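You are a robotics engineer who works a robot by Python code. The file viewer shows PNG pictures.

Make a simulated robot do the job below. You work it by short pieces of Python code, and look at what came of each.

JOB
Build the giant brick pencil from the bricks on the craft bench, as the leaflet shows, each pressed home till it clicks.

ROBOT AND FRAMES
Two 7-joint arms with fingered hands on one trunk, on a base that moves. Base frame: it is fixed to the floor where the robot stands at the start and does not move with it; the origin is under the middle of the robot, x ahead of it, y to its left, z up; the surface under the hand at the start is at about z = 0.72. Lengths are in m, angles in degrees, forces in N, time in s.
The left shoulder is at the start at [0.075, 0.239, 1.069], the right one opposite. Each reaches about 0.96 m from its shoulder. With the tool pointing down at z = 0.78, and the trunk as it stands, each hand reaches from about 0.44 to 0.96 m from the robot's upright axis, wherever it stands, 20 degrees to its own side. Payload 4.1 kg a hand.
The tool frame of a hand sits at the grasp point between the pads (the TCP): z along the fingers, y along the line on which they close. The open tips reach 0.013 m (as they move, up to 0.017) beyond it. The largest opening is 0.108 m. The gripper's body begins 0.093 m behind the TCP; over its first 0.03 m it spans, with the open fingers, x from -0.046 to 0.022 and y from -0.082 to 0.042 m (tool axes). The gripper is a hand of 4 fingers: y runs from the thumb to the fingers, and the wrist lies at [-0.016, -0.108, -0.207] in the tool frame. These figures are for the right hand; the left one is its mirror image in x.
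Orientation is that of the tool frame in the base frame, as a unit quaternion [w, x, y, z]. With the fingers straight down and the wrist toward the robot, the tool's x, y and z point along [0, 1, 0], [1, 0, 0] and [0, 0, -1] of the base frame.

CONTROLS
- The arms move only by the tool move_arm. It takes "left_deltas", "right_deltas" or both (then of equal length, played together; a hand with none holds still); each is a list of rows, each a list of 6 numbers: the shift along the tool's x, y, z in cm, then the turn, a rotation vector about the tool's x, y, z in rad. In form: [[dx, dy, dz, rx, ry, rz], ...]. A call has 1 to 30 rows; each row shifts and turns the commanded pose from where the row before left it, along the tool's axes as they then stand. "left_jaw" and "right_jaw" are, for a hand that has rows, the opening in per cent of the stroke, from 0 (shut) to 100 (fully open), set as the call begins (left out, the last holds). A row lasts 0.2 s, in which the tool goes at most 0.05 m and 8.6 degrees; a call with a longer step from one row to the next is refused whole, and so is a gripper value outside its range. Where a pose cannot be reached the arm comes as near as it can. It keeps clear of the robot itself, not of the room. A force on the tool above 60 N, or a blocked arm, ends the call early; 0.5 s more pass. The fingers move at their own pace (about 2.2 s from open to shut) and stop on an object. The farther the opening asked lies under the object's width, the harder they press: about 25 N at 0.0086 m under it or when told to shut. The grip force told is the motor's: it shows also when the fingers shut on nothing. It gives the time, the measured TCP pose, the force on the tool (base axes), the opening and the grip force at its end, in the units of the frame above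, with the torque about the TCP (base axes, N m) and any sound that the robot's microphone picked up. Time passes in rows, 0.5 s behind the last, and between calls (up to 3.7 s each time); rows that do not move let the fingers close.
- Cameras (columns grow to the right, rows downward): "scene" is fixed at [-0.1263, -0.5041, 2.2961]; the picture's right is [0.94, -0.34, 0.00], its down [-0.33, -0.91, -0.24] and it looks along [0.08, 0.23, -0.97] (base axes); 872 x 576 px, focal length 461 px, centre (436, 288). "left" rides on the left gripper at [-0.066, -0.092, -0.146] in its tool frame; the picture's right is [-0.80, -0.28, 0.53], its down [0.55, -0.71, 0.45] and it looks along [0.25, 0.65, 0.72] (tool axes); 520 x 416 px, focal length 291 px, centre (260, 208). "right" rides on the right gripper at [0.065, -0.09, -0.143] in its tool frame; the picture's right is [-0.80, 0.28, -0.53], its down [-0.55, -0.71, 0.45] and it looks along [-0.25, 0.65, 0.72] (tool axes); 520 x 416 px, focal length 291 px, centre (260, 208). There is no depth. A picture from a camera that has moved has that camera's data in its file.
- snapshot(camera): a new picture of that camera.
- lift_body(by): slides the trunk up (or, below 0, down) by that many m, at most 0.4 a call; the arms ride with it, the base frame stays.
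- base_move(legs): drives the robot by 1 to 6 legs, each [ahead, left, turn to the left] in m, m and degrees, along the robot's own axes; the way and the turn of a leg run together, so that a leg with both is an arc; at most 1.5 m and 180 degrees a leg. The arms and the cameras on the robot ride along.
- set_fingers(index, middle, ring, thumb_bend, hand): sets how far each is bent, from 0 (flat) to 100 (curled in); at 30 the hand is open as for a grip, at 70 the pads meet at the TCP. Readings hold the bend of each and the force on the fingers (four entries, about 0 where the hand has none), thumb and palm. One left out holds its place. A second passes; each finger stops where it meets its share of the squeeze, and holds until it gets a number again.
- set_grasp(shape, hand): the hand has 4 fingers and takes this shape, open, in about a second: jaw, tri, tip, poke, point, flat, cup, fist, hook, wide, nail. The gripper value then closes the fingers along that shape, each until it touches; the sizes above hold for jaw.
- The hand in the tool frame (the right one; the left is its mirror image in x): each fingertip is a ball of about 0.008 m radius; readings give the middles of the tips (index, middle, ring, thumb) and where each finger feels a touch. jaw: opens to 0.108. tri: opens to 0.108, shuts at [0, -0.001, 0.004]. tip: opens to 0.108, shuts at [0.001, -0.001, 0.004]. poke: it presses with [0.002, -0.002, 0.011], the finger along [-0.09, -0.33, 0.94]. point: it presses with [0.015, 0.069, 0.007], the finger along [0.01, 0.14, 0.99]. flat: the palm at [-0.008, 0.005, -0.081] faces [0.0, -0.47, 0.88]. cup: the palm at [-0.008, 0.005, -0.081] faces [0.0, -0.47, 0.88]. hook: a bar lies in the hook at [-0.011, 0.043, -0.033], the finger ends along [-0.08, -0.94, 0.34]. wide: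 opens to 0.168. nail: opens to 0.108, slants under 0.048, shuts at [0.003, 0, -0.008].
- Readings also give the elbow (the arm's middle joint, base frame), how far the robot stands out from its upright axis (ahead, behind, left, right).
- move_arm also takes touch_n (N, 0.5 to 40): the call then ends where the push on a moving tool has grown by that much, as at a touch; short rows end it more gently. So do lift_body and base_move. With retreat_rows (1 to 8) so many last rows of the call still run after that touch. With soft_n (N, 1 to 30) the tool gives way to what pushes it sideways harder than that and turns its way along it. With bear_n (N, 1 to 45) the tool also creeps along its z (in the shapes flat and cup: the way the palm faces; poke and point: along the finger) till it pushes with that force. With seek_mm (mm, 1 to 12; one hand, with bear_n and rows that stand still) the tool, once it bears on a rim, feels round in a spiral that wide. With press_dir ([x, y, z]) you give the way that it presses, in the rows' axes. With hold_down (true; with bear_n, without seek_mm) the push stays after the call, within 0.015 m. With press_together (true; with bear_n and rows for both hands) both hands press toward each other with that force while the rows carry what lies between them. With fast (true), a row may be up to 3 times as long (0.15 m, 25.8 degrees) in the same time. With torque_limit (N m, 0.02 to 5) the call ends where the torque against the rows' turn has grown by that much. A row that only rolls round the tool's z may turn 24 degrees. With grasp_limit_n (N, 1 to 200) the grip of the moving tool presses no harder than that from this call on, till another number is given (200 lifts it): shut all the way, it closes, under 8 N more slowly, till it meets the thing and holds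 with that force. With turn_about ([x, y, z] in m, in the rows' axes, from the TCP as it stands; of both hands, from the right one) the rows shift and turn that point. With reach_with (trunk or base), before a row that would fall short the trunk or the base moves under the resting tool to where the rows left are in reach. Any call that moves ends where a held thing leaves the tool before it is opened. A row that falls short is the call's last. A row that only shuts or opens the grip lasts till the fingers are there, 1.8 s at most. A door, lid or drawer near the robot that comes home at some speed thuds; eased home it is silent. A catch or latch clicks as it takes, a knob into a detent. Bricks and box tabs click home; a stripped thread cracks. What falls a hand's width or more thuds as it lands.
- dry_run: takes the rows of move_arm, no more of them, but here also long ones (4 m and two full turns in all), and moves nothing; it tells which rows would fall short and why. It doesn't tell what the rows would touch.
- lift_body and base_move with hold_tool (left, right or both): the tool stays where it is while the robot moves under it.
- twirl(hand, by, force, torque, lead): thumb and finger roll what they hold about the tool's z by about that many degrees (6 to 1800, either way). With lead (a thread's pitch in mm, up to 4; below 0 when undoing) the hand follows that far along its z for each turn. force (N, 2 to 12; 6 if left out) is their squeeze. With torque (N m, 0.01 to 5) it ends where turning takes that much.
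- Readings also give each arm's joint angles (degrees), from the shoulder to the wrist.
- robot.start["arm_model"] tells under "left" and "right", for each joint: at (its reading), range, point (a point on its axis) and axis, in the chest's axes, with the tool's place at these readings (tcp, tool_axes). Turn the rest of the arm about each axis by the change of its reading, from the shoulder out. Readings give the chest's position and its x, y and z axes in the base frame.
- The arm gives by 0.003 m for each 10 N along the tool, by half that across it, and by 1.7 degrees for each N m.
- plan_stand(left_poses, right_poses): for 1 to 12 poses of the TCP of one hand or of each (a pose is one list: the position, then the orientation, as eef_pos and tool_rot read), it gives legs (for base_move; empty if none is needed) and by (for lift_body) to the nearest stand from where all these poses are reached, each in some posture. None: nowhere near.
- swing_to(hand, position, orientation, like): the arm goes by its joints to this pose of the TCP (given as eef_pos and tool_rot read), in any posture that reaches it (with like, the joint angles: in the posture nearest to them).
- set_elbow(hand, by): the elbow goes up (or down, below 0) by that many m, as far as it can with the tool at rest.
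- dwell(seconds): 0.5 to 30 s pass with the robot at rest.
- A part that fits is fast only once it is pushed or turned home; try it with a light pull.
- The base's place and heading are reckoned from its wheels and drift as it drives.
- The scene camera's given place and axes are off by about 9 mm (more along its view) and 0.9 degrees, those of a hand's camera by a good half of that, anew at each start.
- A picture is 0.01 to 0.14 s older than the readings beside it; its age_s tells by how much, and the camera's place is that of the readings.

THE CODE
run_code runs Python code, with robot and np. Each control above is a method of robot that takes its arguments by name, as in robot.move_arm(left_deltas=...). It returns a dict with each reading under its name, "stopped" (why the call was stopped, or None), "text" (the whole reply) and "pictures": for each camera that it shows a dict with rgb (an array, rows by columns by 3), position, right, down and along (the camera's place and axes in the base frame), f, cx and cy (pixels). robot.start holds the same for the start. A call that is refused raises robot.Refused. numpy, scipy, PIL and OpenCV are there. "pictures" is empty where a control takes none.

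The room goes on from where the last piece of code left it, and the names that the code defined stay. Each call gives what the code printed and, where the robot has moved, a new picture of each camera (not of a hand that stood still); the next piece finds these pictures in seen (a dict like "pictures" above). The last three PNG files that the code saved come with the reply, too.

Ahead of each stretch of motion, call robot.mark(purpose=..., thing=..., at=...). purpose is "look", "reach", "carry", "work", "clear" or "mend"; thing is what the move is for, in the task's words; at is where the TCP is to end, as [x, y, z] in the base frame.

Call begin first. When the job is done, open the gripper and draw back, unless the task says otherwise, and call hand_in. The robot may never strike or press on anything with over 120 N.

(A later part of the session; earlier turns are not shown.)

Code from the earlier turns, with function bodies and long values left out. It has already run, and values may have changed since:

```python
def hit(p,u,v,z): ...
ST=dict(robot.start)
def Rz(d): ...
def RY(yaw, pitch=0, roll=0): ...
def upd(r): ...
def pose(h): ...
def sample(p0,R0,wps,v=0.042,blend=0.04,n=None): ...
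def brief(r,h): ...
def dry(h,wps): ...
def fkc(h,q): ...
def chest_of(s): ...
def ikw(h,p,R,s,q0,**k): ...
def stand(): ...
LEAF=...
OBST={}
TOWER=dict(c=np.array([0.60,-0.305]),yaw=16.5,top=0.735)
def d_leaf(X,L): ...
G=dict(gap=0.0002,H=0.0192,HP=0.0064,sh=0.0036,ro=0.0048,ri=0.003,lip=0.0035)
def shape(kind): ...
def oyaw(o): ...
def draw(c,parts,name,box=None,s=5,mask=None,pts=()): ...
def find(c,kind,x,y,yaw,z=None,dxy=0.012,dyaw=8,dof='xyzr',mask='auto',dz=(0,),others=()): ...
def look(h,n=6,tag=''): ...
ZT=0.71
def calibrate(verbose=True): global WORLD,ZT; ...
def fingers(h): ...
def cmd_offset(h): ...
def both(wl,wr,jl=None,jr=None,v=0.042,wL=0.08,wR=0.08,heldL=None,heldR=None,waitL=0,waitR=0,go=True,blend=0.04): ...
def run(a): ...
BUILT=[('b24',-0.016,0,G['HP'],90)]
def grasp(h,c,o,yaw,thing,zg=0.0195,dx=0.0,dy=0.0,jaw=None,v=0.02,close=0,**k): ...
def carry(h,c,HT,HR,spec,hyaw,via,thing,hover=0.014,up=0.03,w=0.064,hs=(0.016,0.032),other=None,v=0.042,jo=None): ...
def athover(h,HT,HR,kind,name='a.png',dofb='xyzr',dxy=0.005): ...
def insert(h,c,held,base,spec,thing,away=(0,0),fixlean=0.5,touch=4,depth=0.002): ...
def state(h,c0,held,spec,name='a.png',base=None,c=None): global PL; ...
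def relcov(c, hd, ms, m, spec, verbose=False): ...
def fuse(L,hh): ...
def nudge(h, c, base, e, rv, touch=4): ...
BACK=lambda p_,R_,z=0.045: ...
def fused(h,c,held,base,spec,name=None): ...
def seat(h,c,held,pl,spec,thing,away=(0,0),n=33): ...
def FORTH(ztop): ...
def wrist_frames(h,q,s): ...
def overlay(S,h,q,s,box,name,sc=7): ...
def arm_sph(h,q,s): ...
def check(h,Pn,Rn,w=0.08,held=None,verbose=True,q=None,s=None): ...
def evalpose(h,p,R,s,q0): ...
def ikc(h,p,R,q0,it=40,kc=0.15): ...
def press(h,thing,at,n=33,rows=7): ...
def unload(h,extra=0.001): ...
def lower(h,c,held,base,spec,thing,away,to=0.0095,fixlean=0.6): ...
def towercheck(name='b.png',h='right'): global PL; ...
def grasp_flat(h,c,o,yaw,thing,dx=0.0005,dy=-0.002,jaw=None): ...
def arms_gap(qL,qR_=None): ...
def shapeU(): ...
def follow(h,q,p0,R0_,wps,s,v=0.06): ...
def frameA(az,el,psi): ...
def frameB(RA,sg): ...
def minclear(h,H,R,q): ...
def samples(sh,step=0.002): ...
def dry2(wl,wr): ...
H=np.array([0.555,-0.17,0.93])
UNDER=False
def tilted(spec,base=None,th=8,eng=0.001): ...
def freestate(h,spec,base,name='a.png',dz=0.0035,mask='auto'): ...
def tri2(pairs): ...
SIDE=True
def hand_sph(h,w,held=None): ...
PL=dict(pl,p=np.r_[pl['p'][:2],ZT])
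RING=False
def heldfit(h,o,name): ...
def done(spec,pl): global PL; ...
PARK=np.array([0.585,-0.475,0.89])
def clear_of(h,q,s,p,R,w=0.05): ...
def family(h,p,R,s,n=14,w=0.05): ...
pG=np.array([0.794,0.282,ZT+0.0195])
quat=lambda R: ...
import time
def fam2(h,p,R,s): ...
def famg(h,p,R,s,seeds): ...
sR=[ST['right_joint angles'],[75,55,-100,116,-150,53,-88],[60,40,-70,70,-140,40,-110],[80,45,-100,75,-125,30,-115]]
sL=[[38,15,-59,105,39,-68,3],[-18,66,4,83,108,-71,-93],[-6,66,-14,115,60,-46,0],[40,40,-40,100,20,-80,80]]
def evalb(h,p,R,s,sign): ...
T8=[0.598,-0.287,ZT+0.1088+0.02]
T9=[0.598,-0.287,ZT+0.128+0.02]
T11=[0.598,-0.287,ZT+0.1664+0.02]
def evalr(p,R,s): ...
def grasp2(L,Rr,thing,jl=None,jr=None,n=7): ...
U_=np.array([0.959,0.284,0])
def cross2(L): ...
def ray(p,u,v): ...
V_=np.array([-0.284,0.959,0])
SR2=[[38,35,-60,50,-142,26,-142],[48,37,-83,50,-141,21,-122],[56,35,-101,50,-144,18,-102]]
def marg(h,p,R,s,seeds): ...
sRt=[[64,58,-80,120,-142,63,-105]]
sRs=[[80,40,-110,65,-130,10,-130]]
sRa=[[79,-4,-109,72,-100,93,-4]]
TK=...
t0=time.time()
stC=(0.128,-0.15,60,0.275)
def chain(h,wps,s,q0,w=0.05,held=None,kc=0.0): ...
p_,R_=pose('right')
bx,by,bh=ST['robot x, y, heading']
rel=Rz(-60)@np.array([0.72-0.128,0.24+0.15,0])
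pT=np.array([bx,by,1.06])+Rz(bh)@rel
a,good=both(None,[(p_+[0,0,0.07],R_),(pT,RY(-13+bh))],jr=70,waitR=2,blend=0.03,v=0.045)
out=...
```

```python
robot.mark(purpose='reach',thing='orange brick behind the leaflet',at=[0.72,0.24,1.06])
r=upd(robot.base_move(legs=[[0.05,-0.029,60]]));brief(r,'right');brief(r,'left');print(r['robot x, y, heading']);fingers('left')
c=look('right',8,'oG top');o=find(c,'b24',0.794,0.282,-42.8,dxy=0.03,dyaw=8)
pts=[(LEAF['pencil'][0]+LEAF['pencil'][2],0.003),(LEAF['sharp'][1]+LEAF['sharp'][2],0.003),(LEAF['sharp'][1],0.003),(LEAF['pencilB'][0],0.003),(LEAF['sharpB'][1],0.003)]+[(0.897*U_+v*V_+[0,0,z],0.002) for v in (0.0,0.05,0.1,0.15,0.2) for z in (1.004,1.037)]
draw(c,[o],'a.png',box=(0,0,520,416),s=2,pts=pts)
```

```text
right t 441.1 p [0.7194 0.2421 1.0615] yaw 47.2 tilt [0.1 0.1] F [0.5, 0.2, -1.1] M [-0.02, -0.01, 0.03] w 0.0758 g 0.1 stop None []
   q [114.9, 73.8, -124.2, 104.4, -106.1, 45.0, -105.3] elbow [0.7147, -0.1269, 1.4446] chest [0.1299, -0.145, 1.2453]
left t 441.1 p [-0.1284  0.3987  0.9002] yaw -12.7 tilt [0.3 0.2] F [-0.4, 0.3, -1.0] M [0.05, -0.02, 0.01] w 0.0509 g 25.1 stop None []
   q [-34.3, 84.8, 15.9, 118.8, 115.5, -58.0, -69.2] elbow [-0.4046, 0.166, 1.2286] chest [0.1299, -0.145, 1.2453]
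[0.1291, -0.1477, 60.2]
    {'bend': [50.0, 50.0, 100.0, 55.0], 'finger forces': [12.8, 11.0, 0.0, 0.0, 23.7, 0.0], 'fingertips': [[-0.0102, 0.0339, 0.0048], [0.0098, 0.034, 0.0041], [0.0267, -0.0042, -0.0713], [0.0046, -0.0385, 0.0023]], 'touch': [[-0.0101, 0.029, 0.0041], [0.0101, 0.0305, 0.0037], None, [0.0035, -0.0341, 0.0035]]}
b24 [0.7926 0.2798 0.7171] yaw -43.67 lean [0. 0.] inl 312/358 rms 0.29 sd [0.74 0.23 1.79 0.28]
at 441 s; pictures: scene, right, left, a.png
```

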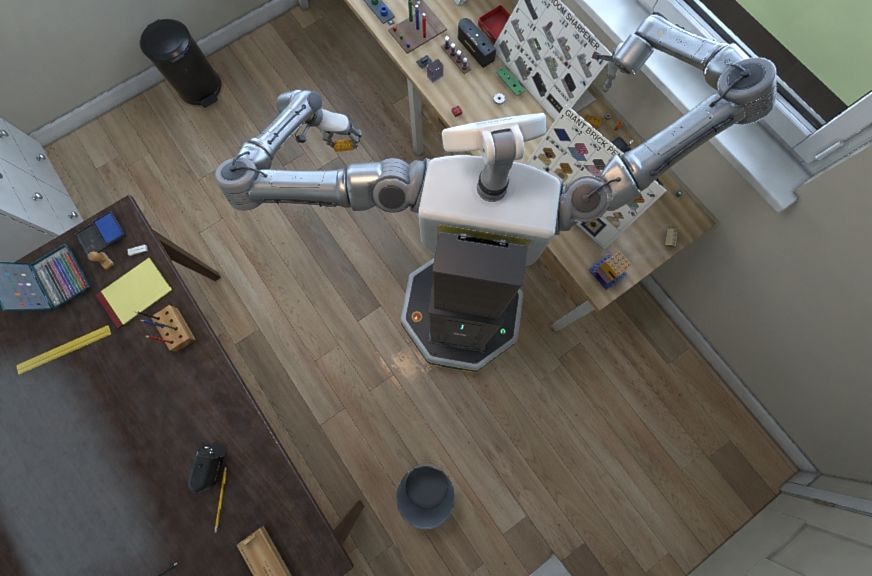

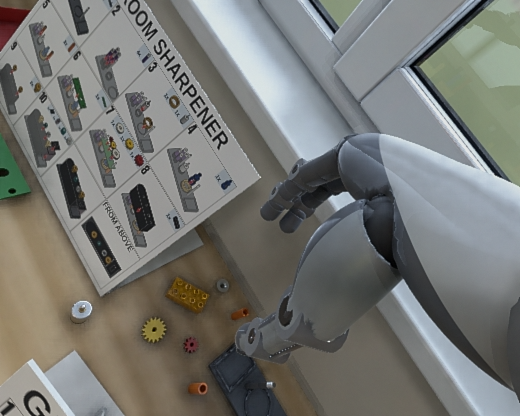

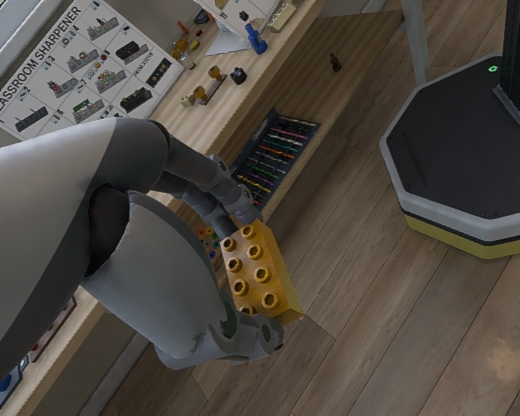

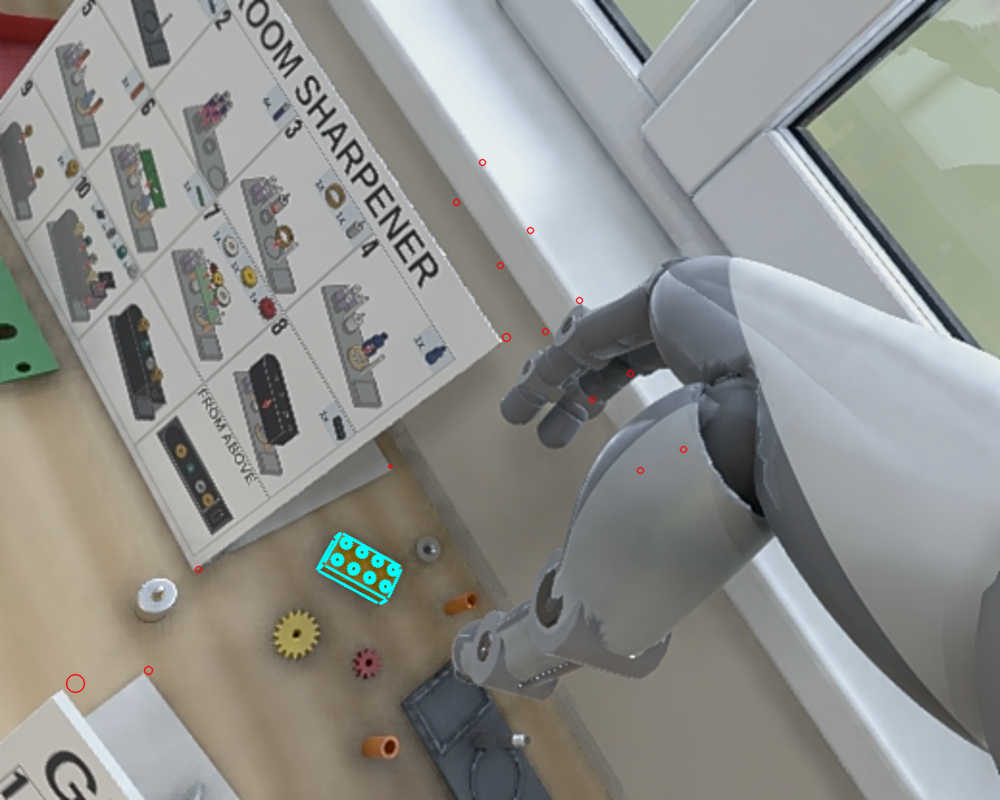

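```python
G_=np.array([0.7918,0.2798,ZT]);yg=46.4
wr=[(np.array([0.757,0.253,0.885]),RY(yg)),(G_+[-0.005,-0.004,0.085],RY(yg))]
a,good=both(None,wr,jr=44,wR=0.06,v=0.03,blend=0.03);print(good)
print(chain('right',[(pose('right')[0],pose('right')[1])]+wr+[(G_+[0,0,0.0195],RY(yg))],stand(),ST['right_joint angles']))
print(dry('right',wr+[(G_+[0,0,0.0195],RY(yg))])[:200])
if good:
    robot.mark(purpose='reach',thing='orange brick behind the leaflet',at=list(G_+[0,0,0.0195]));r=run(a)
    c=look('right',8,'oG');o=find(c,'b24',*G_[:2],-43.6,dxy=0.008);draw(c,[o],'a.png',box=(40,60,460,416),s=2.4,pts=pts)
    print(chain('right',[(c['pc'],c['Rc']),(o['p']+[0,0,0.0195],RY(yg))],stand(),ST['right_joint angles']))
```

```text
right rows 11 margin (27, 0) q [  72.   60. -101.   78. -128.   36. -102.] {'hand-pencil': (0.035, 7, 21), 'hand-sharp': (0.027, 10, 4), 'hand-sharpB': (0.045, 10, 2), 'hand-pencilB': (0.035, 7, 21), 'hand-sill': (0.048, 6, 10), 'hand-sillT': (0.055, 4, 10), 'hand-sillB': (0.048, 6, 10), 'hand-wall': (0.042, 10, 10), 'arm-pencil': (0.041, 9, 0), 'arm-pencilB': (0.041, 9, 0), 'arm-sill': (0.048, 10, 2), 'arm-sillT': (0.048, 10, 2)}
rows 11 dry: every row is in reach
True
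(22, {'apencil': (40, np.float64(0.8), 0), 'apencilB': (38, np.float64(0.74), 0), 'asill': (49, np.float64(0.74), 2), 'asillT': (51, np.float64(0.78), 2), 'asillB': (49, np.float64(0.74), 2), 'hpencil': (35, np.float64(0.85), 21), 'hsharp': (27, np.float64(0.82), 4), 'hsharpB': (45, np.float64(0.74), 3), 'hpencilB': (34, np.float64(0.85), 21), 'hsill': (48, np.float64(0.91), 10), 'hsillB': (48, np.float64(0.91), 10)}, array([  77.,   48., -121.,   68., -130.,   25.,  -86.]))
every row is in reach
right fingertips at the last pose, as now bent (base frame): [[0.815, 0.32, 0.735], [0.829, 0.308, 0.735], [0.805, 0.256, 0.799], [0.763, 0.244, 0.736]]
right t 443.8 p [0.7856 0.2766 0.8058] yaw 46.8 tilt [0.1 0.2] F [0.2, -0.3, -0.4] M [-0.02, 0.01, -0.03] w 0.0468 g 0.1 stop None ["right joints allow a turn about the tool's z of: [120.0, -110.0]"]
   q [84.7, 55.3, -121.4, 78.4, -126.7, 28.1, -89.5] elbow [0.7238, -0.02, 1.2785] chest [0.1311, -0.1442, 1.2401]
b24 [0.7929 0.2787 0.7222] yaw -42.94 lean [0. 0.] inl 265/305 rms 0.27 sd [0.32 0.1  0.58 0.18]
Traceback (most recent call last):
  File "code169", line 8, in <module>
    c=look('right',8,'oG');o=find(c,'b24',*G_[:2],-43.6,dxy=0.008);draw(c,[o],'a.png',box=(40,60,460,416),s=2.4,pts=pts)
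                                                                   ~~~~^^^^^^^^^^^^^^^^^^^^^^^^^^^^^^^^^^^^^^^^^^^^^^^^^
  File "code18", line 115, in draw
    u,v=proj(c,X)[0];rr=c['f']*rad/((X-c['position'])@c['along']);cv2.circle(im,(int((u-box[0])*s),int((v-box[1])*s)),int(rr*s),(255,0,0),1,cv2.LINE_AA)
                                                                  ~~~~~~~~~~^^^^^^^^^^^^^^^^^^^^^^^^^^^^^^^^^^^^^^^^^^^^^^^^^^^^^^^^^^^^^^^^^^^^^^^^^^^^
cv2.error: OpenCV(4.12.0) /io/opencv/modules/imgproc/src/drawing.cpp:1912: error: (-215:Assertion failed) radius >= 0 && thickness <= MAX_THICKNESS && 0 <= shift && shift <= XY_SHIFT in function 'circle'
at 444 s; pictures: scene, right
```

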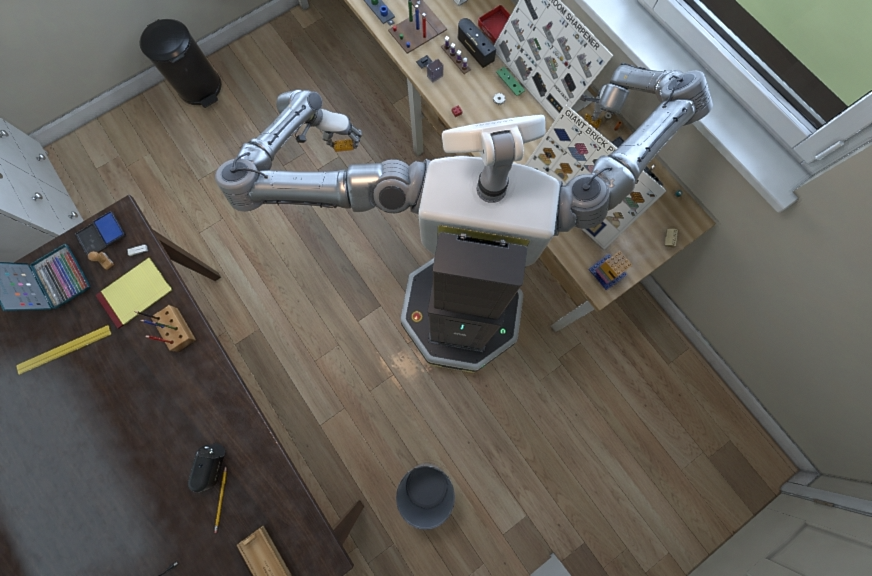

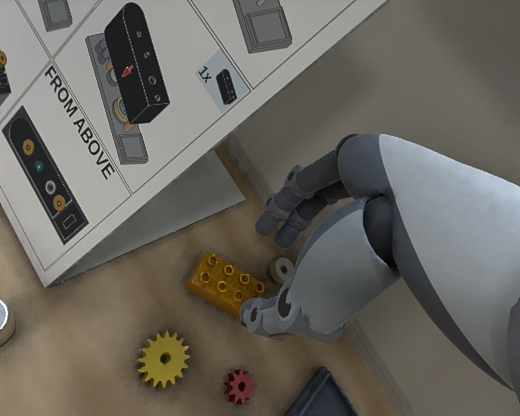

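```python
draw(c,[o],'b.png',s=5)
print(chain('right',[(c['pc'],c['Rc']),(o['p']+[0,0,0.0195],RY(yg))],stand(),ST['right_joint angles']))
c,held,HT,HR=grasp('right',c,o,oyaw(o)+90,'orange brick behind the leaflet',zg=0.0185,dy=-0.001,v=0.016)
```

```text
(26, {'apencil': (41, np.float64(0.79), 0), 'apencilB': (39, np.float64(0.74), 0), 'asill': (47, np.float64(0.74), 2), 'asillT': (50, np.float64(0.77), 2), 'asillB': (47, np.float64(0.74), 2), 'hpencil': (52, np.float64(0.8), 21), 'hsharp': (27, np.float64(0.8), 4), 'hsharpB': (45, np.float64(0.74), 3), 'hpencilB': (42, np.float64(0.74), 21)}, array([  77.,   50., -120.,   70., -130.,   26.,  -87.]))
right t 447.2 p [0.7957 0.2803 0.74  ] yaw 46.8 tilt [-0.1 -0.3] F [-0.1, 0.1, -0.4] M [0.0, -0.01, 0.01] w 0.0236 g 24.8 stop None ["right joints allow a turn about the tool's z of: [100.0, -90.0]"]
   q [76.8, 49.4, -119.6, 68.2, -129.6, 24.8, -88.4] elbow [0.712, -0.0041, 1.2192] chest [0.1311, -0.1442, 1.2401]
    {'bend': [61.0, 61.0, 99.0, 60.0], 'finger forces': [12.4, 11.8, 0.1, 0.0, 24.1, 0.0], 'fingertips': [[0.0096, 0.02, 0.0046], [-0.0095, 0.0203, 0.0044], [-0.0267, -0.0061, -0.0666], [-0.0008, -0.0223, 0.0026]], 'touch': [[0.0109, 0.0149, 0.0039], [-0.0104, 0.0153, 0.0039], None, [-0.0011, -0.0164, 0.0031]]}
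b24 [0.7949 0.2806 0.7206] yaw -42.97 lean [-0.39 -0.15] inl 199/224 rms 0.25 sd [0.31 0.12 0.45 0.37 0.33 0.24]
  in hand [ 0.3 -0.4 19. ] z axis [-0.07 -0.31] x axis angle 179.81
at 447 s; pictures: scene, right, b.png, a.png
```

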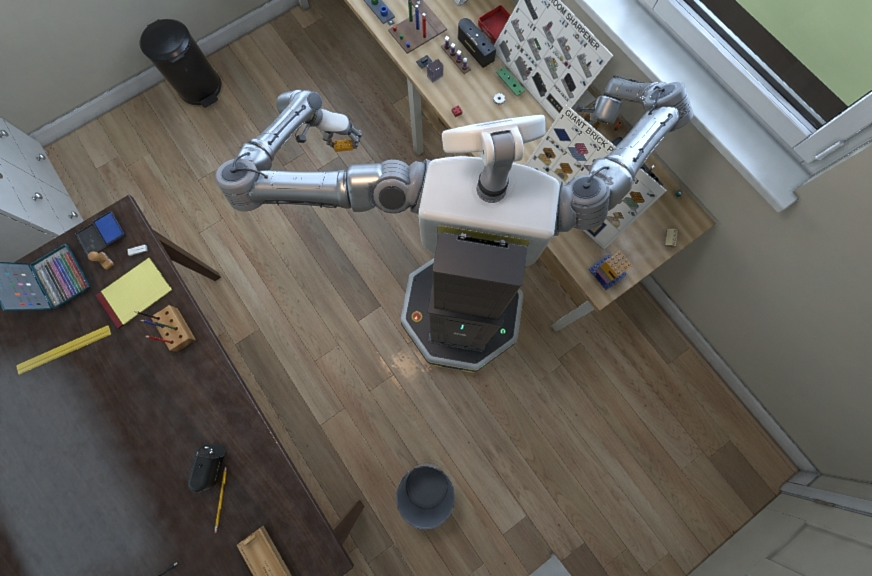

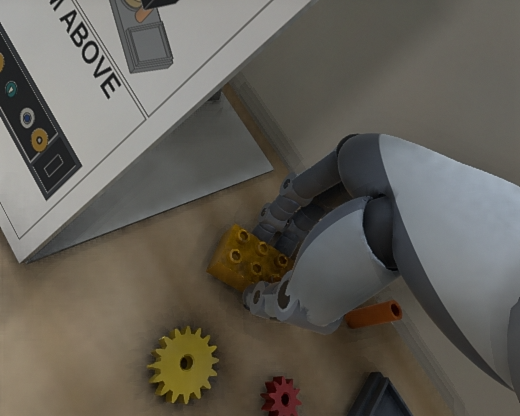

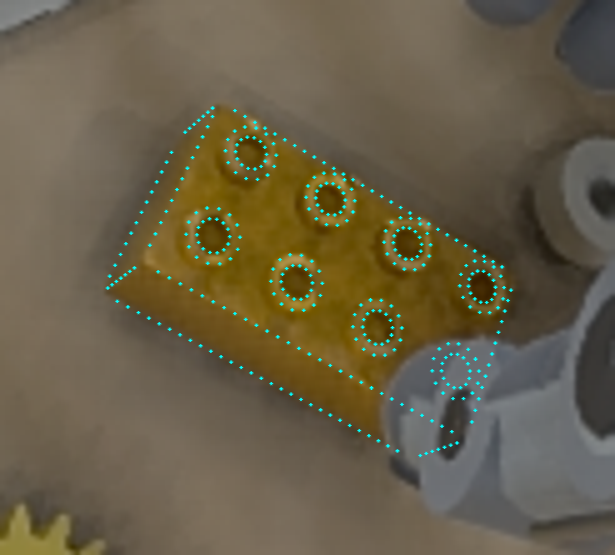

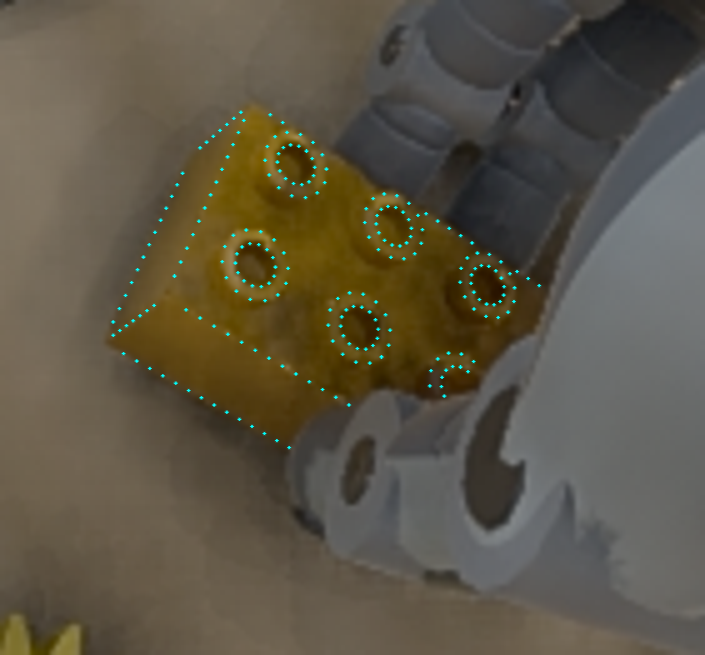

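```python
import inspect
print(pose('right'),pose('left'),stand())
print(PL,BUILT)
print(WORLD)
print(LEAF)
from PIL import Image
p=robot.snapshot(camera='scene')
print(p.keys())
```

```text
(array([0.7957, 0.2803, 0.74  ]), array([[-0.72922417,  0.68425214,  0.00557814],
       [ 0.68425214,  0.72924216, -0.00220726],
       [-0.00557814,  0.00220726, -0.99998201]])) (array([-0.1285,  0.3989,  0.9   ]), array([[ 0.21921457,  0.97566948, -0.00374777],
       [ 0.97566948, -0.21919658,  0.00468321],
       [ 0.00374777, -0.00468321, -0.99998201]])) (0.1271, -0.1452, np.float64(60.14567674091417), 0.17209999999999992)
{'kind': 'p66', 'p': array([ 0.59822647, -0.28364355,  0.72083078]), 'R': array([[ 0.96147943, -0.2748769 ,  0.        ],
       [ 0.2748769 ,  0.96147943,  0.        ],
       [ 0.        ,  0.        ,  1.        ]])} [('b24', -0.016, 0, 0.0064, 90), ('b24', 0.016, 0, 0.0064, 270), ('b24', 0, 0.016, 0.025599999999999998, 0), ('b24', 0, -0.016, 0.025599999999999998, 0), ('p24', 0.016, 0, 0.0448, 270), ('p24', -0.016, 0, 0.0448, 90), ('b24', 0, 0.016, 0.0512, 0), ('b24', 0, -0.016, 0.0512, 0), ('b22', -0.016, 0.016, 0.0704, 180), ('b22', -0.016, -0.016, 0.0704, 0), ('b24', 0.016, 0, 0.0704, 90), ('b24', 0, 0.016, 0.0896, 0), ('b24', 0, -0.016, 0.0896, 180)]
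{'green1': (np.float64(0.4757), np.float64(0.4195), np.float64(25.8)), 'oA': (np.float64(0.4801), np.float64(-0.0898), np.float64(100.5)), 'oB': (np.float64(0.7725210150083752), np.float64(-0.26821171744582695), np.float64(19.575062731523648)), 'oC': (np.float64(0.5628414530225962), np.float64(0.3125892969303988), np.float64(62.76885588439784)), 'oG': (np.float64(0.794), np.float64(0.2819), np.float64(-42.8)), 'pink1': (np.float64(0.5173), np.float64(-0.1749), np.float64(106.9)), 'pink2': (np.float64(0.5845), np.float64(0.4058), np.float64(1.8)), 'plate': (np.float64(0.604), np.float64(-0.3011), np.float64(15.7)), 's2a': (np.float64(0.45021226806365006), np.float64(0.02177367158200031), np.float64(104.82353597180989)), 's4a': (np.float64(0.4283928215888282), np.float64(0.0915243890703431), np.float64(-79.64726028868944)), 'blk': (np.float64(0.727808761139394), np.float64(-0.22237435498246508), np.float64(28.566310372912163)), 'gray2': (np.float64(0.8843149956552305), np.float64(-0.1526299855232894), np.float64(23.175737716274703)), 's4b': (np.float64(0.8696712822600411), np.float64(-0.24782058031994073), np.float64(-123.20807525077944)), 'rnd': (np.float64(0.38470137917977876), np.float64(0.2522373196941054), np.float64(10.42257525381368)), 'oD': (np.float64(0.39131748554121126), np.float64(0.4900900087118862), np.float64(112.5250681829038)), 's2b': (np.float64(0.4939809404261932), np.float64(0.365453933994094), np.float64(36.55768458230577)), 'green2': (np.float64(0.3819413486164024), np.float64(0.6193866001625743), np.float64(106.21867229030588)), 'oE': (np.float64(0.47235048477372904), np.float64(0.5848232686859246), np.float64(87.26007047020511)), 'oF': (np.float64(0.31825031011384064), np.float64(0.5904937613840059), np.float64(94.57128592065177)), 'o22': (0.3461, 0.6843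, 1.64)}
{'pencil': (array([0.4535, 0.177 , 0.722 ]), array([ 0.622, -0.207,  0.722]), array([0.14 , 0.062, 0.26 ])), 'sharp': (array([0.56 , 0.768, 0.722]), array([0.67  , 0.3145, 0.722 ]), array([0.153, 0.047, 0.258])), 'sharpB': array([[ 0.74 ,  0.823,  0.722],
       [ 0.852,  0.369,  0.722],
       [-0.029, -0.008,  0.258]]), 'pencilB': array([[ 0.629,  0.254,  0.722],
       [ 0.797, -0.13 ,  0.722],
       [-0.035, -0.015,  0.26 ]]), 'sill': array([[ 0.519423,  1.405548,  1.004   ],
       [ 1.002223, -0.224752,  1.004   ],
       [ 0.      ,  0.      ,  0.033   ]]), 'sillT': array([[ 0.519423,  1.405548,  1.037   ],
       [ 1.002223, -0.224752,  1.037   ],
       [ 0.14385 ,  0.0426  ,  0.      ]]), 'sillB': array([[ 0.519423,  1.405548,  1.004   ],
       [ 1.002223, -0.224752,  1.004   ],
       [ 0.14385 ,  0.0426  ,  0.      ]])}
dict_keys(['stopped', 'text', 'taken', 'pictures'])
at 447 s; pictures: none, as the robot has not moved
```

```python
print(OBST);print(TOWER,PARK,U_,V_,SIDE,RING,UNDER,H,ZT)
Image.fromarray(p['pictures']['scene']['rgb']).resize((1744,1152),Image.LANCZOS).save('a.png')
```

```text
{'spools': (0.45, 0.31, 0.045, 0.765), 'blue': (0.412, 0.172, 0.02, 0.785), 'motor': (0.637, 0.3, 0.014, 0.77), 'box': (0.3, 0.69, 0.035, 0.78), 'pins': (0.42, 0.72, 0.055, 0.785), 'housing': (0.53, 0.74, 0.08, 0.79), 'pencils': (0.32, 0.87, 0.07, 0.83)}
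{'c': array([ 0.59822647, -0.28364355]), 'yaw': np.float64(15.954678221333431), 'top': np.float64(0.834030778884867)} [ 0.585 -0.475  0.89 ] [0.959 0.284 0.   ] [-0.284  0.959  0.   ] True False False [ 0.555 -0.17   0.93 ] 0.720830778884867
at 447 s; pictures: a.png
```

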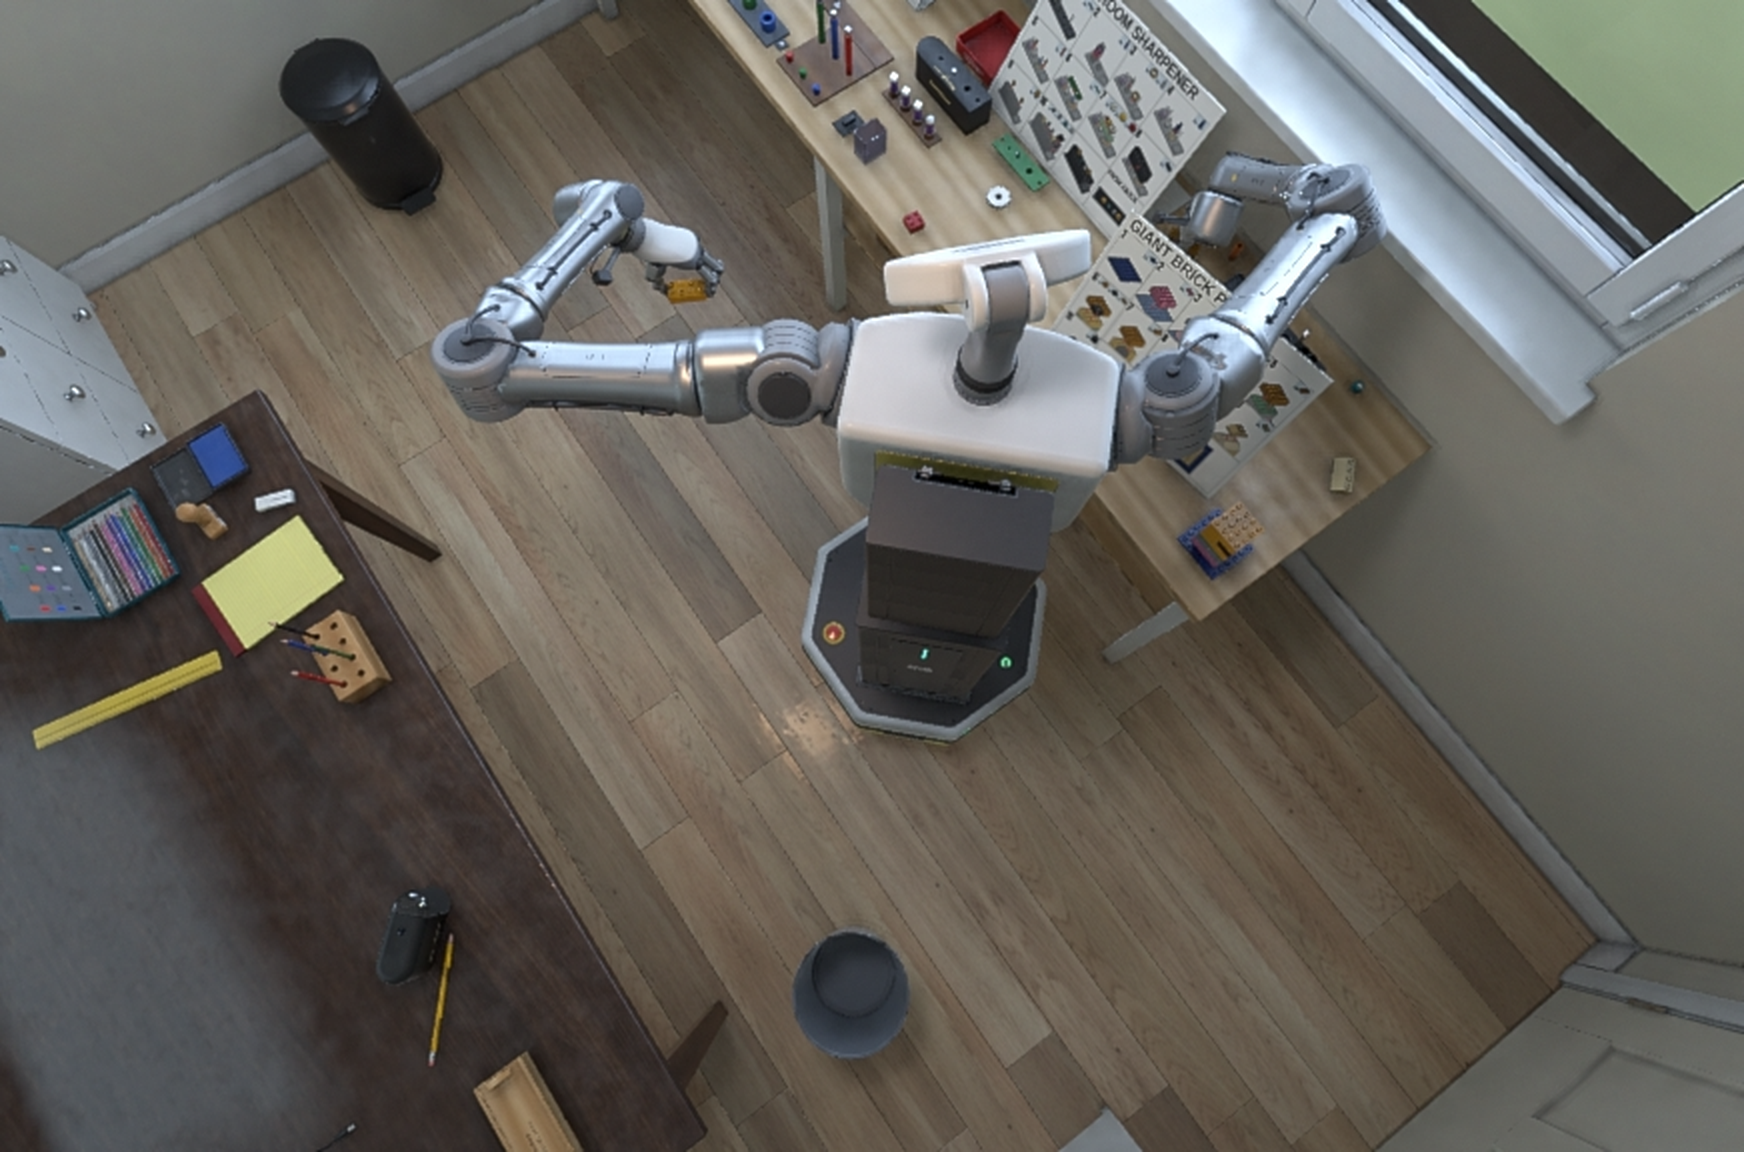

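```python
print(sR,sL)
print(G)
for k in ('s4','s2','rnd'):
    sh=shape(k);print(k,sh['h'],sh['V'].min(0),sh['V'].max(0))
```

```text
[[86.7, 82.3, -115.3, 119.3, -141.5, 29.0, -106.9], [75, 55, -100, 116, -150, 53, -88], [60, 40, -70, 70, -140, 40, -110], [80, 45, -100, 75, -125, 30, -115]] [[38, 15, -59, 105, 39, -68, 3], [-18, 66, 4, 83, 108, -71, -93], [-6, 66, -14, 115, 60, -46, 0], [40, 40, -40, 100, 20, -80, 80]]
{'gap': 0.00025, 'H': 0.0192, 'HP': 0.0064, 'sh': 0.0044, 'ro': 0.0046, 'ri': 0.0028, 'lip': 0.005}
s4 0.0192 [-0.03175 -0.01575  0.     ] [0.03175 0.01575 0.0192 ]
s2 0.0192 [-0.01575 -0.01575  0.     ] [0.01575 0.01575 0.0192 ]
rnd 0.0192 [-0.01575 -0.01575  0.     ] [0.01575 0.01575 0.0192 ]
at 447 s; pictures: none, as the robot has not moved
```

```python
def sp(u,v,z):return PL['p']+PL['R']@[u,v,z]
PO={'R oG':('right',sp(0.016,0,0.1088+0.019),RY(16)),
'R park':('right',np.array([0.585,-0.475,0.92]),RY(16.5)),
'R s4b':('right',np.array([0.868,-0.248,ZT+0.014]),RY(56.5,0,-10)),
'R s4b up':('right',np.array([0.84,-0.27,0.9]),RY(45,0,-10)),
'R s4pl':('right',sp(0,0.016,0.128+0.014),RY(16,0,-10)),
'L oF':('left',sp(-0.016,0,0.1088+0.019),RY(-74)),
'L s4a':('left',np.array([0.4284,0.0915,ZT+0.014]),RY(-80)),
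'L s4pl':('left',sp(0,-0.016,0.128+0.014),RY(16)),
'L s2a':('left',np.array([0.450,0.022,ZT+0.014]),RY(-75)),
'L s2b':('left',np.array([0.494,0.3655,ZT+0.014]),RY(36.6)),
'L rnd':('left',np.array([0.385,0.252,ZT+0.019]),RY(-80)),
'L rndpl':('left',sp(0,0,0.1664+0.019),RY(-74)),
}
print(list(PO))
for s in [(0.0735,-0.148,0,0.17),(0.0735,-0.148,0,0.05),(0.115,-0.30,22,0.17),(0.115,-0.30,22,0.08),(0.115,-0.30,10,0.12),(0.13,-0.25,10,0.12),(0.15,-0.33,16,0.12),(0.15,-0.33,30,0.12),(0.14,-0.38,20,0.12),(0.14,-0.38,10,0.12),(0.14,-0.3,0,0.12),(0.12,-0.25,22,0.12)]:
    print(s,[marg(h,p_,R_,s,sR if h=='right' else sL) for k,(h,p_,R_) in PO.items()])
```

```text
['R oG', 'R park', 'R s4b', 'R s4b up', 'R s4pl', 'L oF', 'L s4a', 'L s4pl', 'L s2a', 'L s2b', 'L rnd', 'L rndpl']
(0.0735, -0.148, 0, 0.17) [21, 25, 0, 0, 20, 38, 15, 8, 16, 30, 23, 36]
(0.0735, -0.148, 0, 0.05) [22, 22, 0, -99, 18, 30, 1, 13, 0, 14, 11, 30]
(0.115, -0.3, 22, 0.17) [14, 0, 16, 38, 16, 35, 32, 11, 27, 51, 49, 33]
(0.115, -0.3, 22, 0.08) [9, 0, 9, 29, 11, 28, 22, 10, 17, 39, 40, 28]
(0.115, -0.3, 10, 0.12) [20, 2, 0, 24, 22, 21, 20, 6, 14, 38, 40, 20]
(0.13, -0.25, 10, 0.12) [13, 0, 5, 26, 13, 22, 13, 8, 9, 31, 29, 21]
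(0.15, -0.33, 16, 0.12) [15, -99, 26, 40, 18, 18, 22, 7, 16, 41, 43, 17]
(0.15, -0.33, 30, 0.12) [4, -99, 34, 39, 8, 29, 30, 5, 24, 49, 43, 28]
(0.14, -0.38, 20, 0.12) [19, -99, 25, 41, 24, 21, 32, 3, 24, 52, 41, 20]
(0.14, -0.38, 10, 0.12) [27, -99, 0, 33, 31, 13, 28, 5, 20, 49, 40, 12]
(0.14, -0.3, 0, 0.12) [24, 4, 0, 19, 26, 10, 14, 7, 8, 34, 29, 8]
(0.12, -0.25, 22, 0.12) [5, -99, 18, 32, 6, 33, 20, 5, 17, 37, 34, 32]
at 447 s; pictures: none, as the robot has not moved
```

```python
def mq(h,p,R,s,seeds=None):
    best=(-99,None)
    for qq in (seeds or (sR if h=='right' else sL)):
        q,e,m,pts=ikw(h,np.array(p),R,s,np.radians(qq),it=30)
        if e<0.002 and ((h=='right' and q[4]<-1.3) or (h=='left' and q[5]<0.1)) and m>best[0]:best=(round(m),np.degrees(q).round(0).astype(int).tolist())
    return best
for s in [(0.115,-0.30,22,0.17),(0.115,-0.30,22,0.25),(0.10,-0.32,18,0.2),(0.10,-0.32,18,0.27),(0.08,-0.32,20,0.22),(0.11,-0.34,20,0.22),(0.11,-0.34,25,0.22)]:
    print(s,[marg(h,p_,R_,s,sR if h=='right' else sL) for k,(h,p_,R_) in PO.items()])
s=(0.115,-0.30,22,0.17)
for pr in [(0,0),(0,10),(0,-10),(10,0),(-10,0)]:
    print(pr,mq('left',PO['L s4pl'][1],RY(16,*pr),s),mq('left',PO['L s4a'][1],RY(-80,*pr),s))
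for pk,yw in [((0.585,-0.475,0.92),16.5),((0.62,-0.475,0.92),16.5),((0.65,-0.46,0.92),16.5),((0.62,-0.475,0.92),30),((0.62,-0.475,0.92),45),((0.60,-0.47,0.92),60)]:
    print(pk,yw,mq('right',pk,RY(yw),s))
```

```text
(0.115, -0.3, 22, 0.17) [14, 0, 16, 38, 16, 35, 32, 11, 27, 51, 49, 33]
(0.115, -0.3, 22, 0.25) [6, 2, 15, 36, 16, 42, 44, 19, 39, 64, 53, 38]
(0.1, -0.32, 18, 0.2) [15, 3, 2, 36, 24, 36, 38, 15, 33, 58, 50, 34]
(0.1, -0.32, 18, 0.27) [8, 6, 0, 38, 17, 43, 49, 22, 44, 70, 51, 40]
(0.08, -0.32, 20, 0.22) [13, 6, 0, 33, 21, 43, 45, 18, 40, 64, 50, 41]
(0.11, -0.34, 20, 0.22) [13, 1, 4, 40, 23, 37, 43, 18, 37, 64, 49, 34]
(0.11, -0.34, 25, 0.22) [12, 0, 14, 39, 22, 40, 46, 18, 40, 67, 46, 38]
(0, 0) (11, [28, -10, -65, 100, -13, -104, 64]) (32, [16, 53, -38, 112, 83, -69, -64])
(0, 10) (6, [29, -15, -65, 93, -19, -109, 58]) (27, [9, 53, -34, 117, 77, -63, -68])
(0, -10) (17, [26, -6, -64, 106, -10, -98, 69]) (38, [25, 55, -48, 106, 93, -71, -61])
(10, 0) (15, [61, 5, -81, 106, 32, -100, 100]) (27, [19, 53, -44, 117, 71, -71, -53])
(-10, 0) (12, [20, -11, -67, 99, -29, -96, 61]) (38, [35, 65, -66, 106, 114, -47, -82])
(0.585, -0.475, 0.92) 16.5 (0, [-13, 70, 4, 144, -137, 77, -128])
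(0.62, -0.475, 0.92) 16.5 (2, [42, 98, -63, 142, -142, 57, -97])
(0.65, -0.46, 0.92) 16.5 (7, [46, 94, -65, 137, -139, 57, -100])
(0.62, -0.475, 0.92) 30 (6, [43, 101, -67, 138, -139, 42, -112])
(0.62, -0.475, 0.92) 45 (12, [51, 104, -79, 132, -126, 26, -138])
(0.6, -0.47, 0.92) 60 (1, [94, 103, -132, 128, -107, 12, -171])
at 447 s; pictures: none, as the robot has not moved
```

```python
p0,R0=pose('right')
wr=[(p0+[-0.001,0,0.025],R0),((0.787,0.276,0.806),RY(46.4)),((0.757,0.253,0.885),RY(46.4)),((0.72,0.24,1.0),RY(46.4)),((0.69,0.23,1.06),RY(47)),((0.58,0.17,1.06),RY(52))]
a,good=both(None,wr,wR=0.032,heldR=(0.032,0.016),blend=0.03);qe=check.q.copy()
print(good)
print(robot.dry_run(**a)['text'])
sC=stand();F_=(0.115,-0.31,22)
def sweep(s0,F_,qs,ws):
    T=F_[2]-s0[2];d=Rz(s0[2]+T/2).T@np.array([F_[0]-s0[0],F_[1]-s0[1],0]);k=np.sinc(np.radians(T)/2/np.pi);leg=[d[0]/k,d[1]/k,T]
    for f in np.linspace(0,1,9):
        th=T*f;dd=Rz(s0[2]+th/2)@np.array([leg[0]*f,leg[1]*f,0])*np.sinc(np.radians(th)/2/np.pi);s=(s0[0]+dd[0],s0[1]+dd[1],s0[2]+th,s0[3]);out=[]
        for h in qs:
            t,R,pts,ax,w5,w7=wrist_frames(h,qs[h],s);out.append((h,t.round(3).tolist(),clear_of(h,qs[h],s,t,R,ws[h])))
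        print(np.round(s,3),out)
    return leg
leg=sweep(sC,F_,{'right':qe,'left':np.radians(ST['left_joint angles'])},{'right':0.032,'left':0.064});print(leg)
```

```text
right rows 13 margin (12, 12) q [  98.   79.  -92.  132. -116.   71.  -90.] {'hand-pencil': (0.037, 3, 20), 'hand-sharp': (0.029, 2, 3), 'hand-sharpB': (0.042, 0, 3), 'hand-pencilB': (0.036, 3, 20), 'hand-sill': (0.05, 4, 10), 'hand-sillB': (0.05, 4, 10), 'hand-wall': (0.033, 0, 10), 'arm-pencil': (0.042, 1, 0), 'arm-pencilB': (0.042, 2, 0), 'arm-sill': (0.042, 0, 2), 'arm-sillT': (0.045, 0, 2), 'arm-sillB': (0.043, 0, 2)}
rows 13 dry: every row is in reach
True
every row is in reach
right fingertips at the last pose, as now bent (base frame): [[0.584, 0.192, 1.056], [0.6, 0.179, 1.056], [0.597, 0.147, 1.127], [0.567, 0.152, 1.057]]
[ 0.127 -0.145 60.146  0.172] [('right', [0.58, 0.17, 1.06], ((265, 'pencil', 0), (64, 'pencil', 5))), ('left', [-0.126, 0.398, 0.903], ((740, 'pencil', 15), (593, 'pencil', 1)))]
[ 0.132 -0.166 55.377  0.172] [('right', [0.609, 0.111, 1.06], ((266, 'pencil', 0), (64, 'pencil', 5))), ('left', [-0.075, 0.397, 0.903], ((699, 'pencil', 2), (549, 'pencil', 1)))]
[ 0.134 -0.187 50.609  0.172] [('right', [0.633, 0.05, 1.06], ((269, 'pencil', 0), (64, 'pencil', 5))), ('left', [-0.025, 0.391, 0.903], ((654, 'pencil', 2), (504, 'pencil', 1)))]
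[ 0.136 -0.208 45.841  0.172] [('right', [0.652, -0.013, 1.06], ((275, 'pencil', 0), (66, 'pencil', 5))), ('left', [0.024, 0.382, 0.903], ((609, 'pencil', 2), (458, 'pencil', 6)))]
[ 0.135 -0.229 41.073  0.172] [('right', [0.666, -0.077, 1.06], ((284, 'pencil', 0), (71, 'pencil', 5))), ('left', [0.073, 0.368, 0.903], ((563, 'pencil', 2), (412, 'pencil', 6)))]
[ 0.132 -0.25  36.305  0.172] [('right', [0.674, -0.143, 1.06], ((296, 'pencil', 0), (81, 'pencil', 5))), ('left', [0.12, 0.351, 0.903], ((517, 'pencil', 2), (364, 'pencil', 5)))]
[ 0.128 -0.27  31.536  0.172] [('right', [0.677, -0.208, 1.06], ((313, 'pencil', 0), (98, 'pencil', 0))), ('left', [0.166, 0.33, 0.903], ((471, 'pencil', 2), (318, 'pencil', 5)))]
[ 0.123 -0.29  26.768  0.172] [('right', [0.674, -0.274, 1.06], ((340, 'pencil', 0), (140, 'pencil', 0))), ('left', [0.21, 0.304, 0.903], ((426, 'pencil', 2), (272, 'pencil', 5)))]
[ 0.115 -0.31  22.     0.172] [('right', [0.666, -0.339, 1.06], ((375, 'pencil', 0), (197, 'pencil', 0))), ('left', [0.252, 0.276, 0.903], ((383, 'pencil', 2), (228, 'pencil', 5)))]
[np.float64(-0.11959499029996838), np.float64(-0.11846445687929291), np.float64(-38.14567674091417)]
at 447 s; pictures: scene
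```

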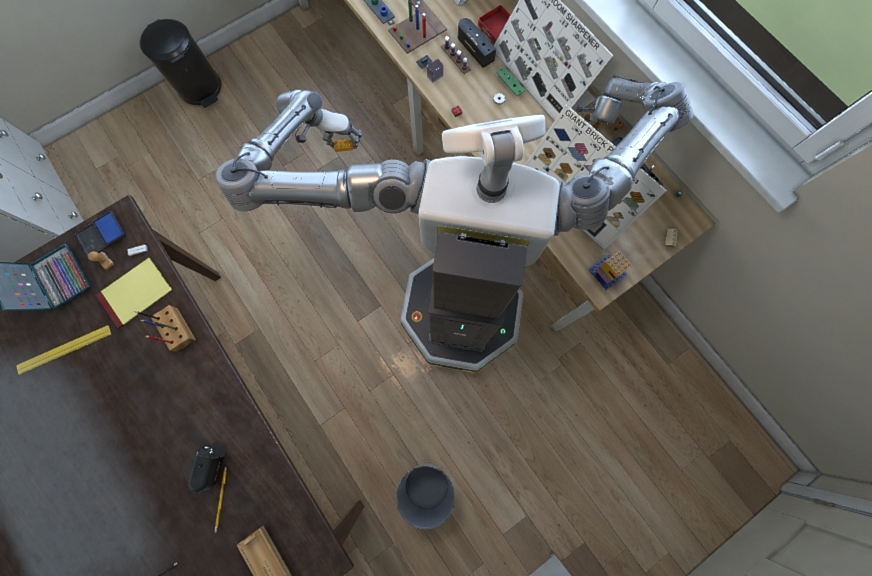

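```python
cs=p['pictures']['scene'];print('bin',hit(cs,426,505,0.0),hit(cs,426,485,0.25))
robot.mark(purpose='carry',thing='orange 2x4 brick',at=[0.58,0.17,1.06])
r=run(a);fingers('right');print(r['stopped'])
```

```text
bin [-0.32353557 -0.91059198  0.        ] [-0.27630059 -0.79460841  0.25      ]
right t 450.4 p [0.5789 0.1684 1.0606] yaw 51.6 tilt [ 0.1 -0. ] F [-0.1, -0.6, -0.1] M [0.01, 0.02, 0.0] w 0.0233 g 24.7 stop None ["right joints allow a turn about the tool's z of: [290.0, -40.0]"]
   q [120.4, 74.0, -119.5, 131.6, -116.2, 58.7, -82.0] elbow [0.7038, -0.1337, 1.461] chest [0.1289, -0.1439, 1.2376]
    {'bend': [61.0, 61.0, 100.0, 60.0], 'finger forces': [11.9, 11.8, 0.1, 0.0, 23.5, 0.0], 'fingertips': [[0.01, 0.02, 0.0042], [-0.0096, 0.02, 0.0035], [-0.0264, -0.0045, -0.0709], [-0.0008, -0.0223, 0.0026]], 'touch': [[0.0101, 0.015, 0.0042], [-0.0089, 0.0147, 0.0045], None, [-0.0005, -0.0174, 0.0033]]}
None
at 450 s; pictures: scene, right
```

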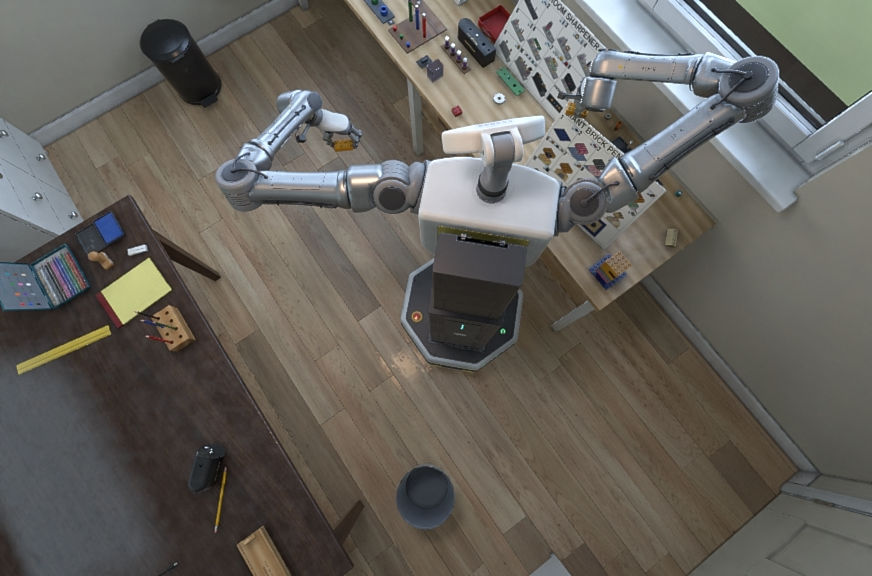

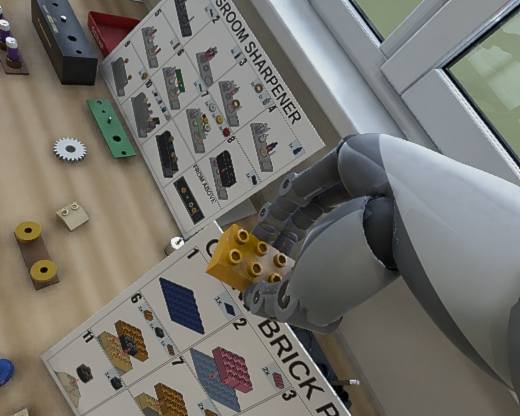

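```python
sC=stand();leg=sweep(sC,F_,{'right':np.radians(ST['right_joint angles'])},{'right':0.032})
robot.mark(purpose='carry',thing='orange 2x4 brick',at=[0.665,-0.339,1.06])
r=upd(robot.base_move(legs=[[float(x) for x in leg]]));brief(r,'right');brief(r,'left');print(stand(),r['robot x, y, heading'])
```

```text
[ 0.125 -0.145 60.138  0.17 ] [('right', [0.581, 0.17, 1.06], ((264, 'pencil', 0), (64, 'pencil', 5)))]
[ 0.13  -0.165 55.371  0.17 ] [('right', [0.61, 0.111, 1.06], ((265, 'pencil', 0), (64, 'pencil', 5)))]
[ 0.133 -0.186 50.603  0.17 ] [('right', [0.634, 0.05, 1.06], ((269, 'pencil', 0), (64, 'pencil', 5)))]
[ 0.134 -0.207 45.836  0.17 ] [('right', [0.653, -0.013, 1.06], ((275, 'pencil', 0), (66, 'pencil', 5)))]
[ 0.134 -0.228 41.069  0.17 ] [('right', [0.667, -0.078, 1.06], ((283, 'pencil', 0), (71, 'pencil', 5)))]
[ 0.132 -0.249 36.302  0.17 ] [('right', [0.676, -0.143, 1.06], ((295, 'pencil', 0), (81, 'pencil', 5)))]
[ 0.128 -0.27  31.534  0.17 ] [('right', [0.679, -0.209, 1.06], ((313, 'pencil', 0), (98, 'pencil', 0)))]
[ 0.122 -0.29  26.767  0.17 ] [('right', [0.676, -0.275, 1.06], ((341, 'pencil', 0), (140, 'pencil', 0)))]
[ 0.115 -0.31  22.     0.17 ] [('right', [0.668, -0.341, 1.06], ((375, 'pencil', 1), (198, 'pencil', 0)))]
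right t 453.3 p [ 0.6687 -0.3387  1.0581] yaw 14.1 tilt [ 0.1 -0.1] F [0.4, 0.4, 0.1] M [0.0, -0.01, 0.02] w 0.0233 g 24.7 stop None []
   q [120.4, 74.1, -119.5, 131.6, -116.2, 58.4, -82.5] elbow [0.5799, -0.6521, 1.4565] chest [0.1208, -0.3087, 1.2393]
left t 453.3 p [0.2523 0.2798 0.8992] yaw -50.7 tilt [0.2 0.1] F [-0.7, -0.4, 1.0] M [0.01, -0.01, 0.01] w 0.051 g 24.9 stop None []
   q [-35.3, 85.2, 17.6, 119.1, 116.1, -58.5, -68.9] elbow [-0.1107, 0.2623, 1.2265] chest [0.1208, -0.3087, 1.2393]
(0.1168, -0.3097, np.float64(22.042928955158384), 0.1713) [0.121, -0.3105, 22.1]
at 453 s; pictures: scene, right, left
```

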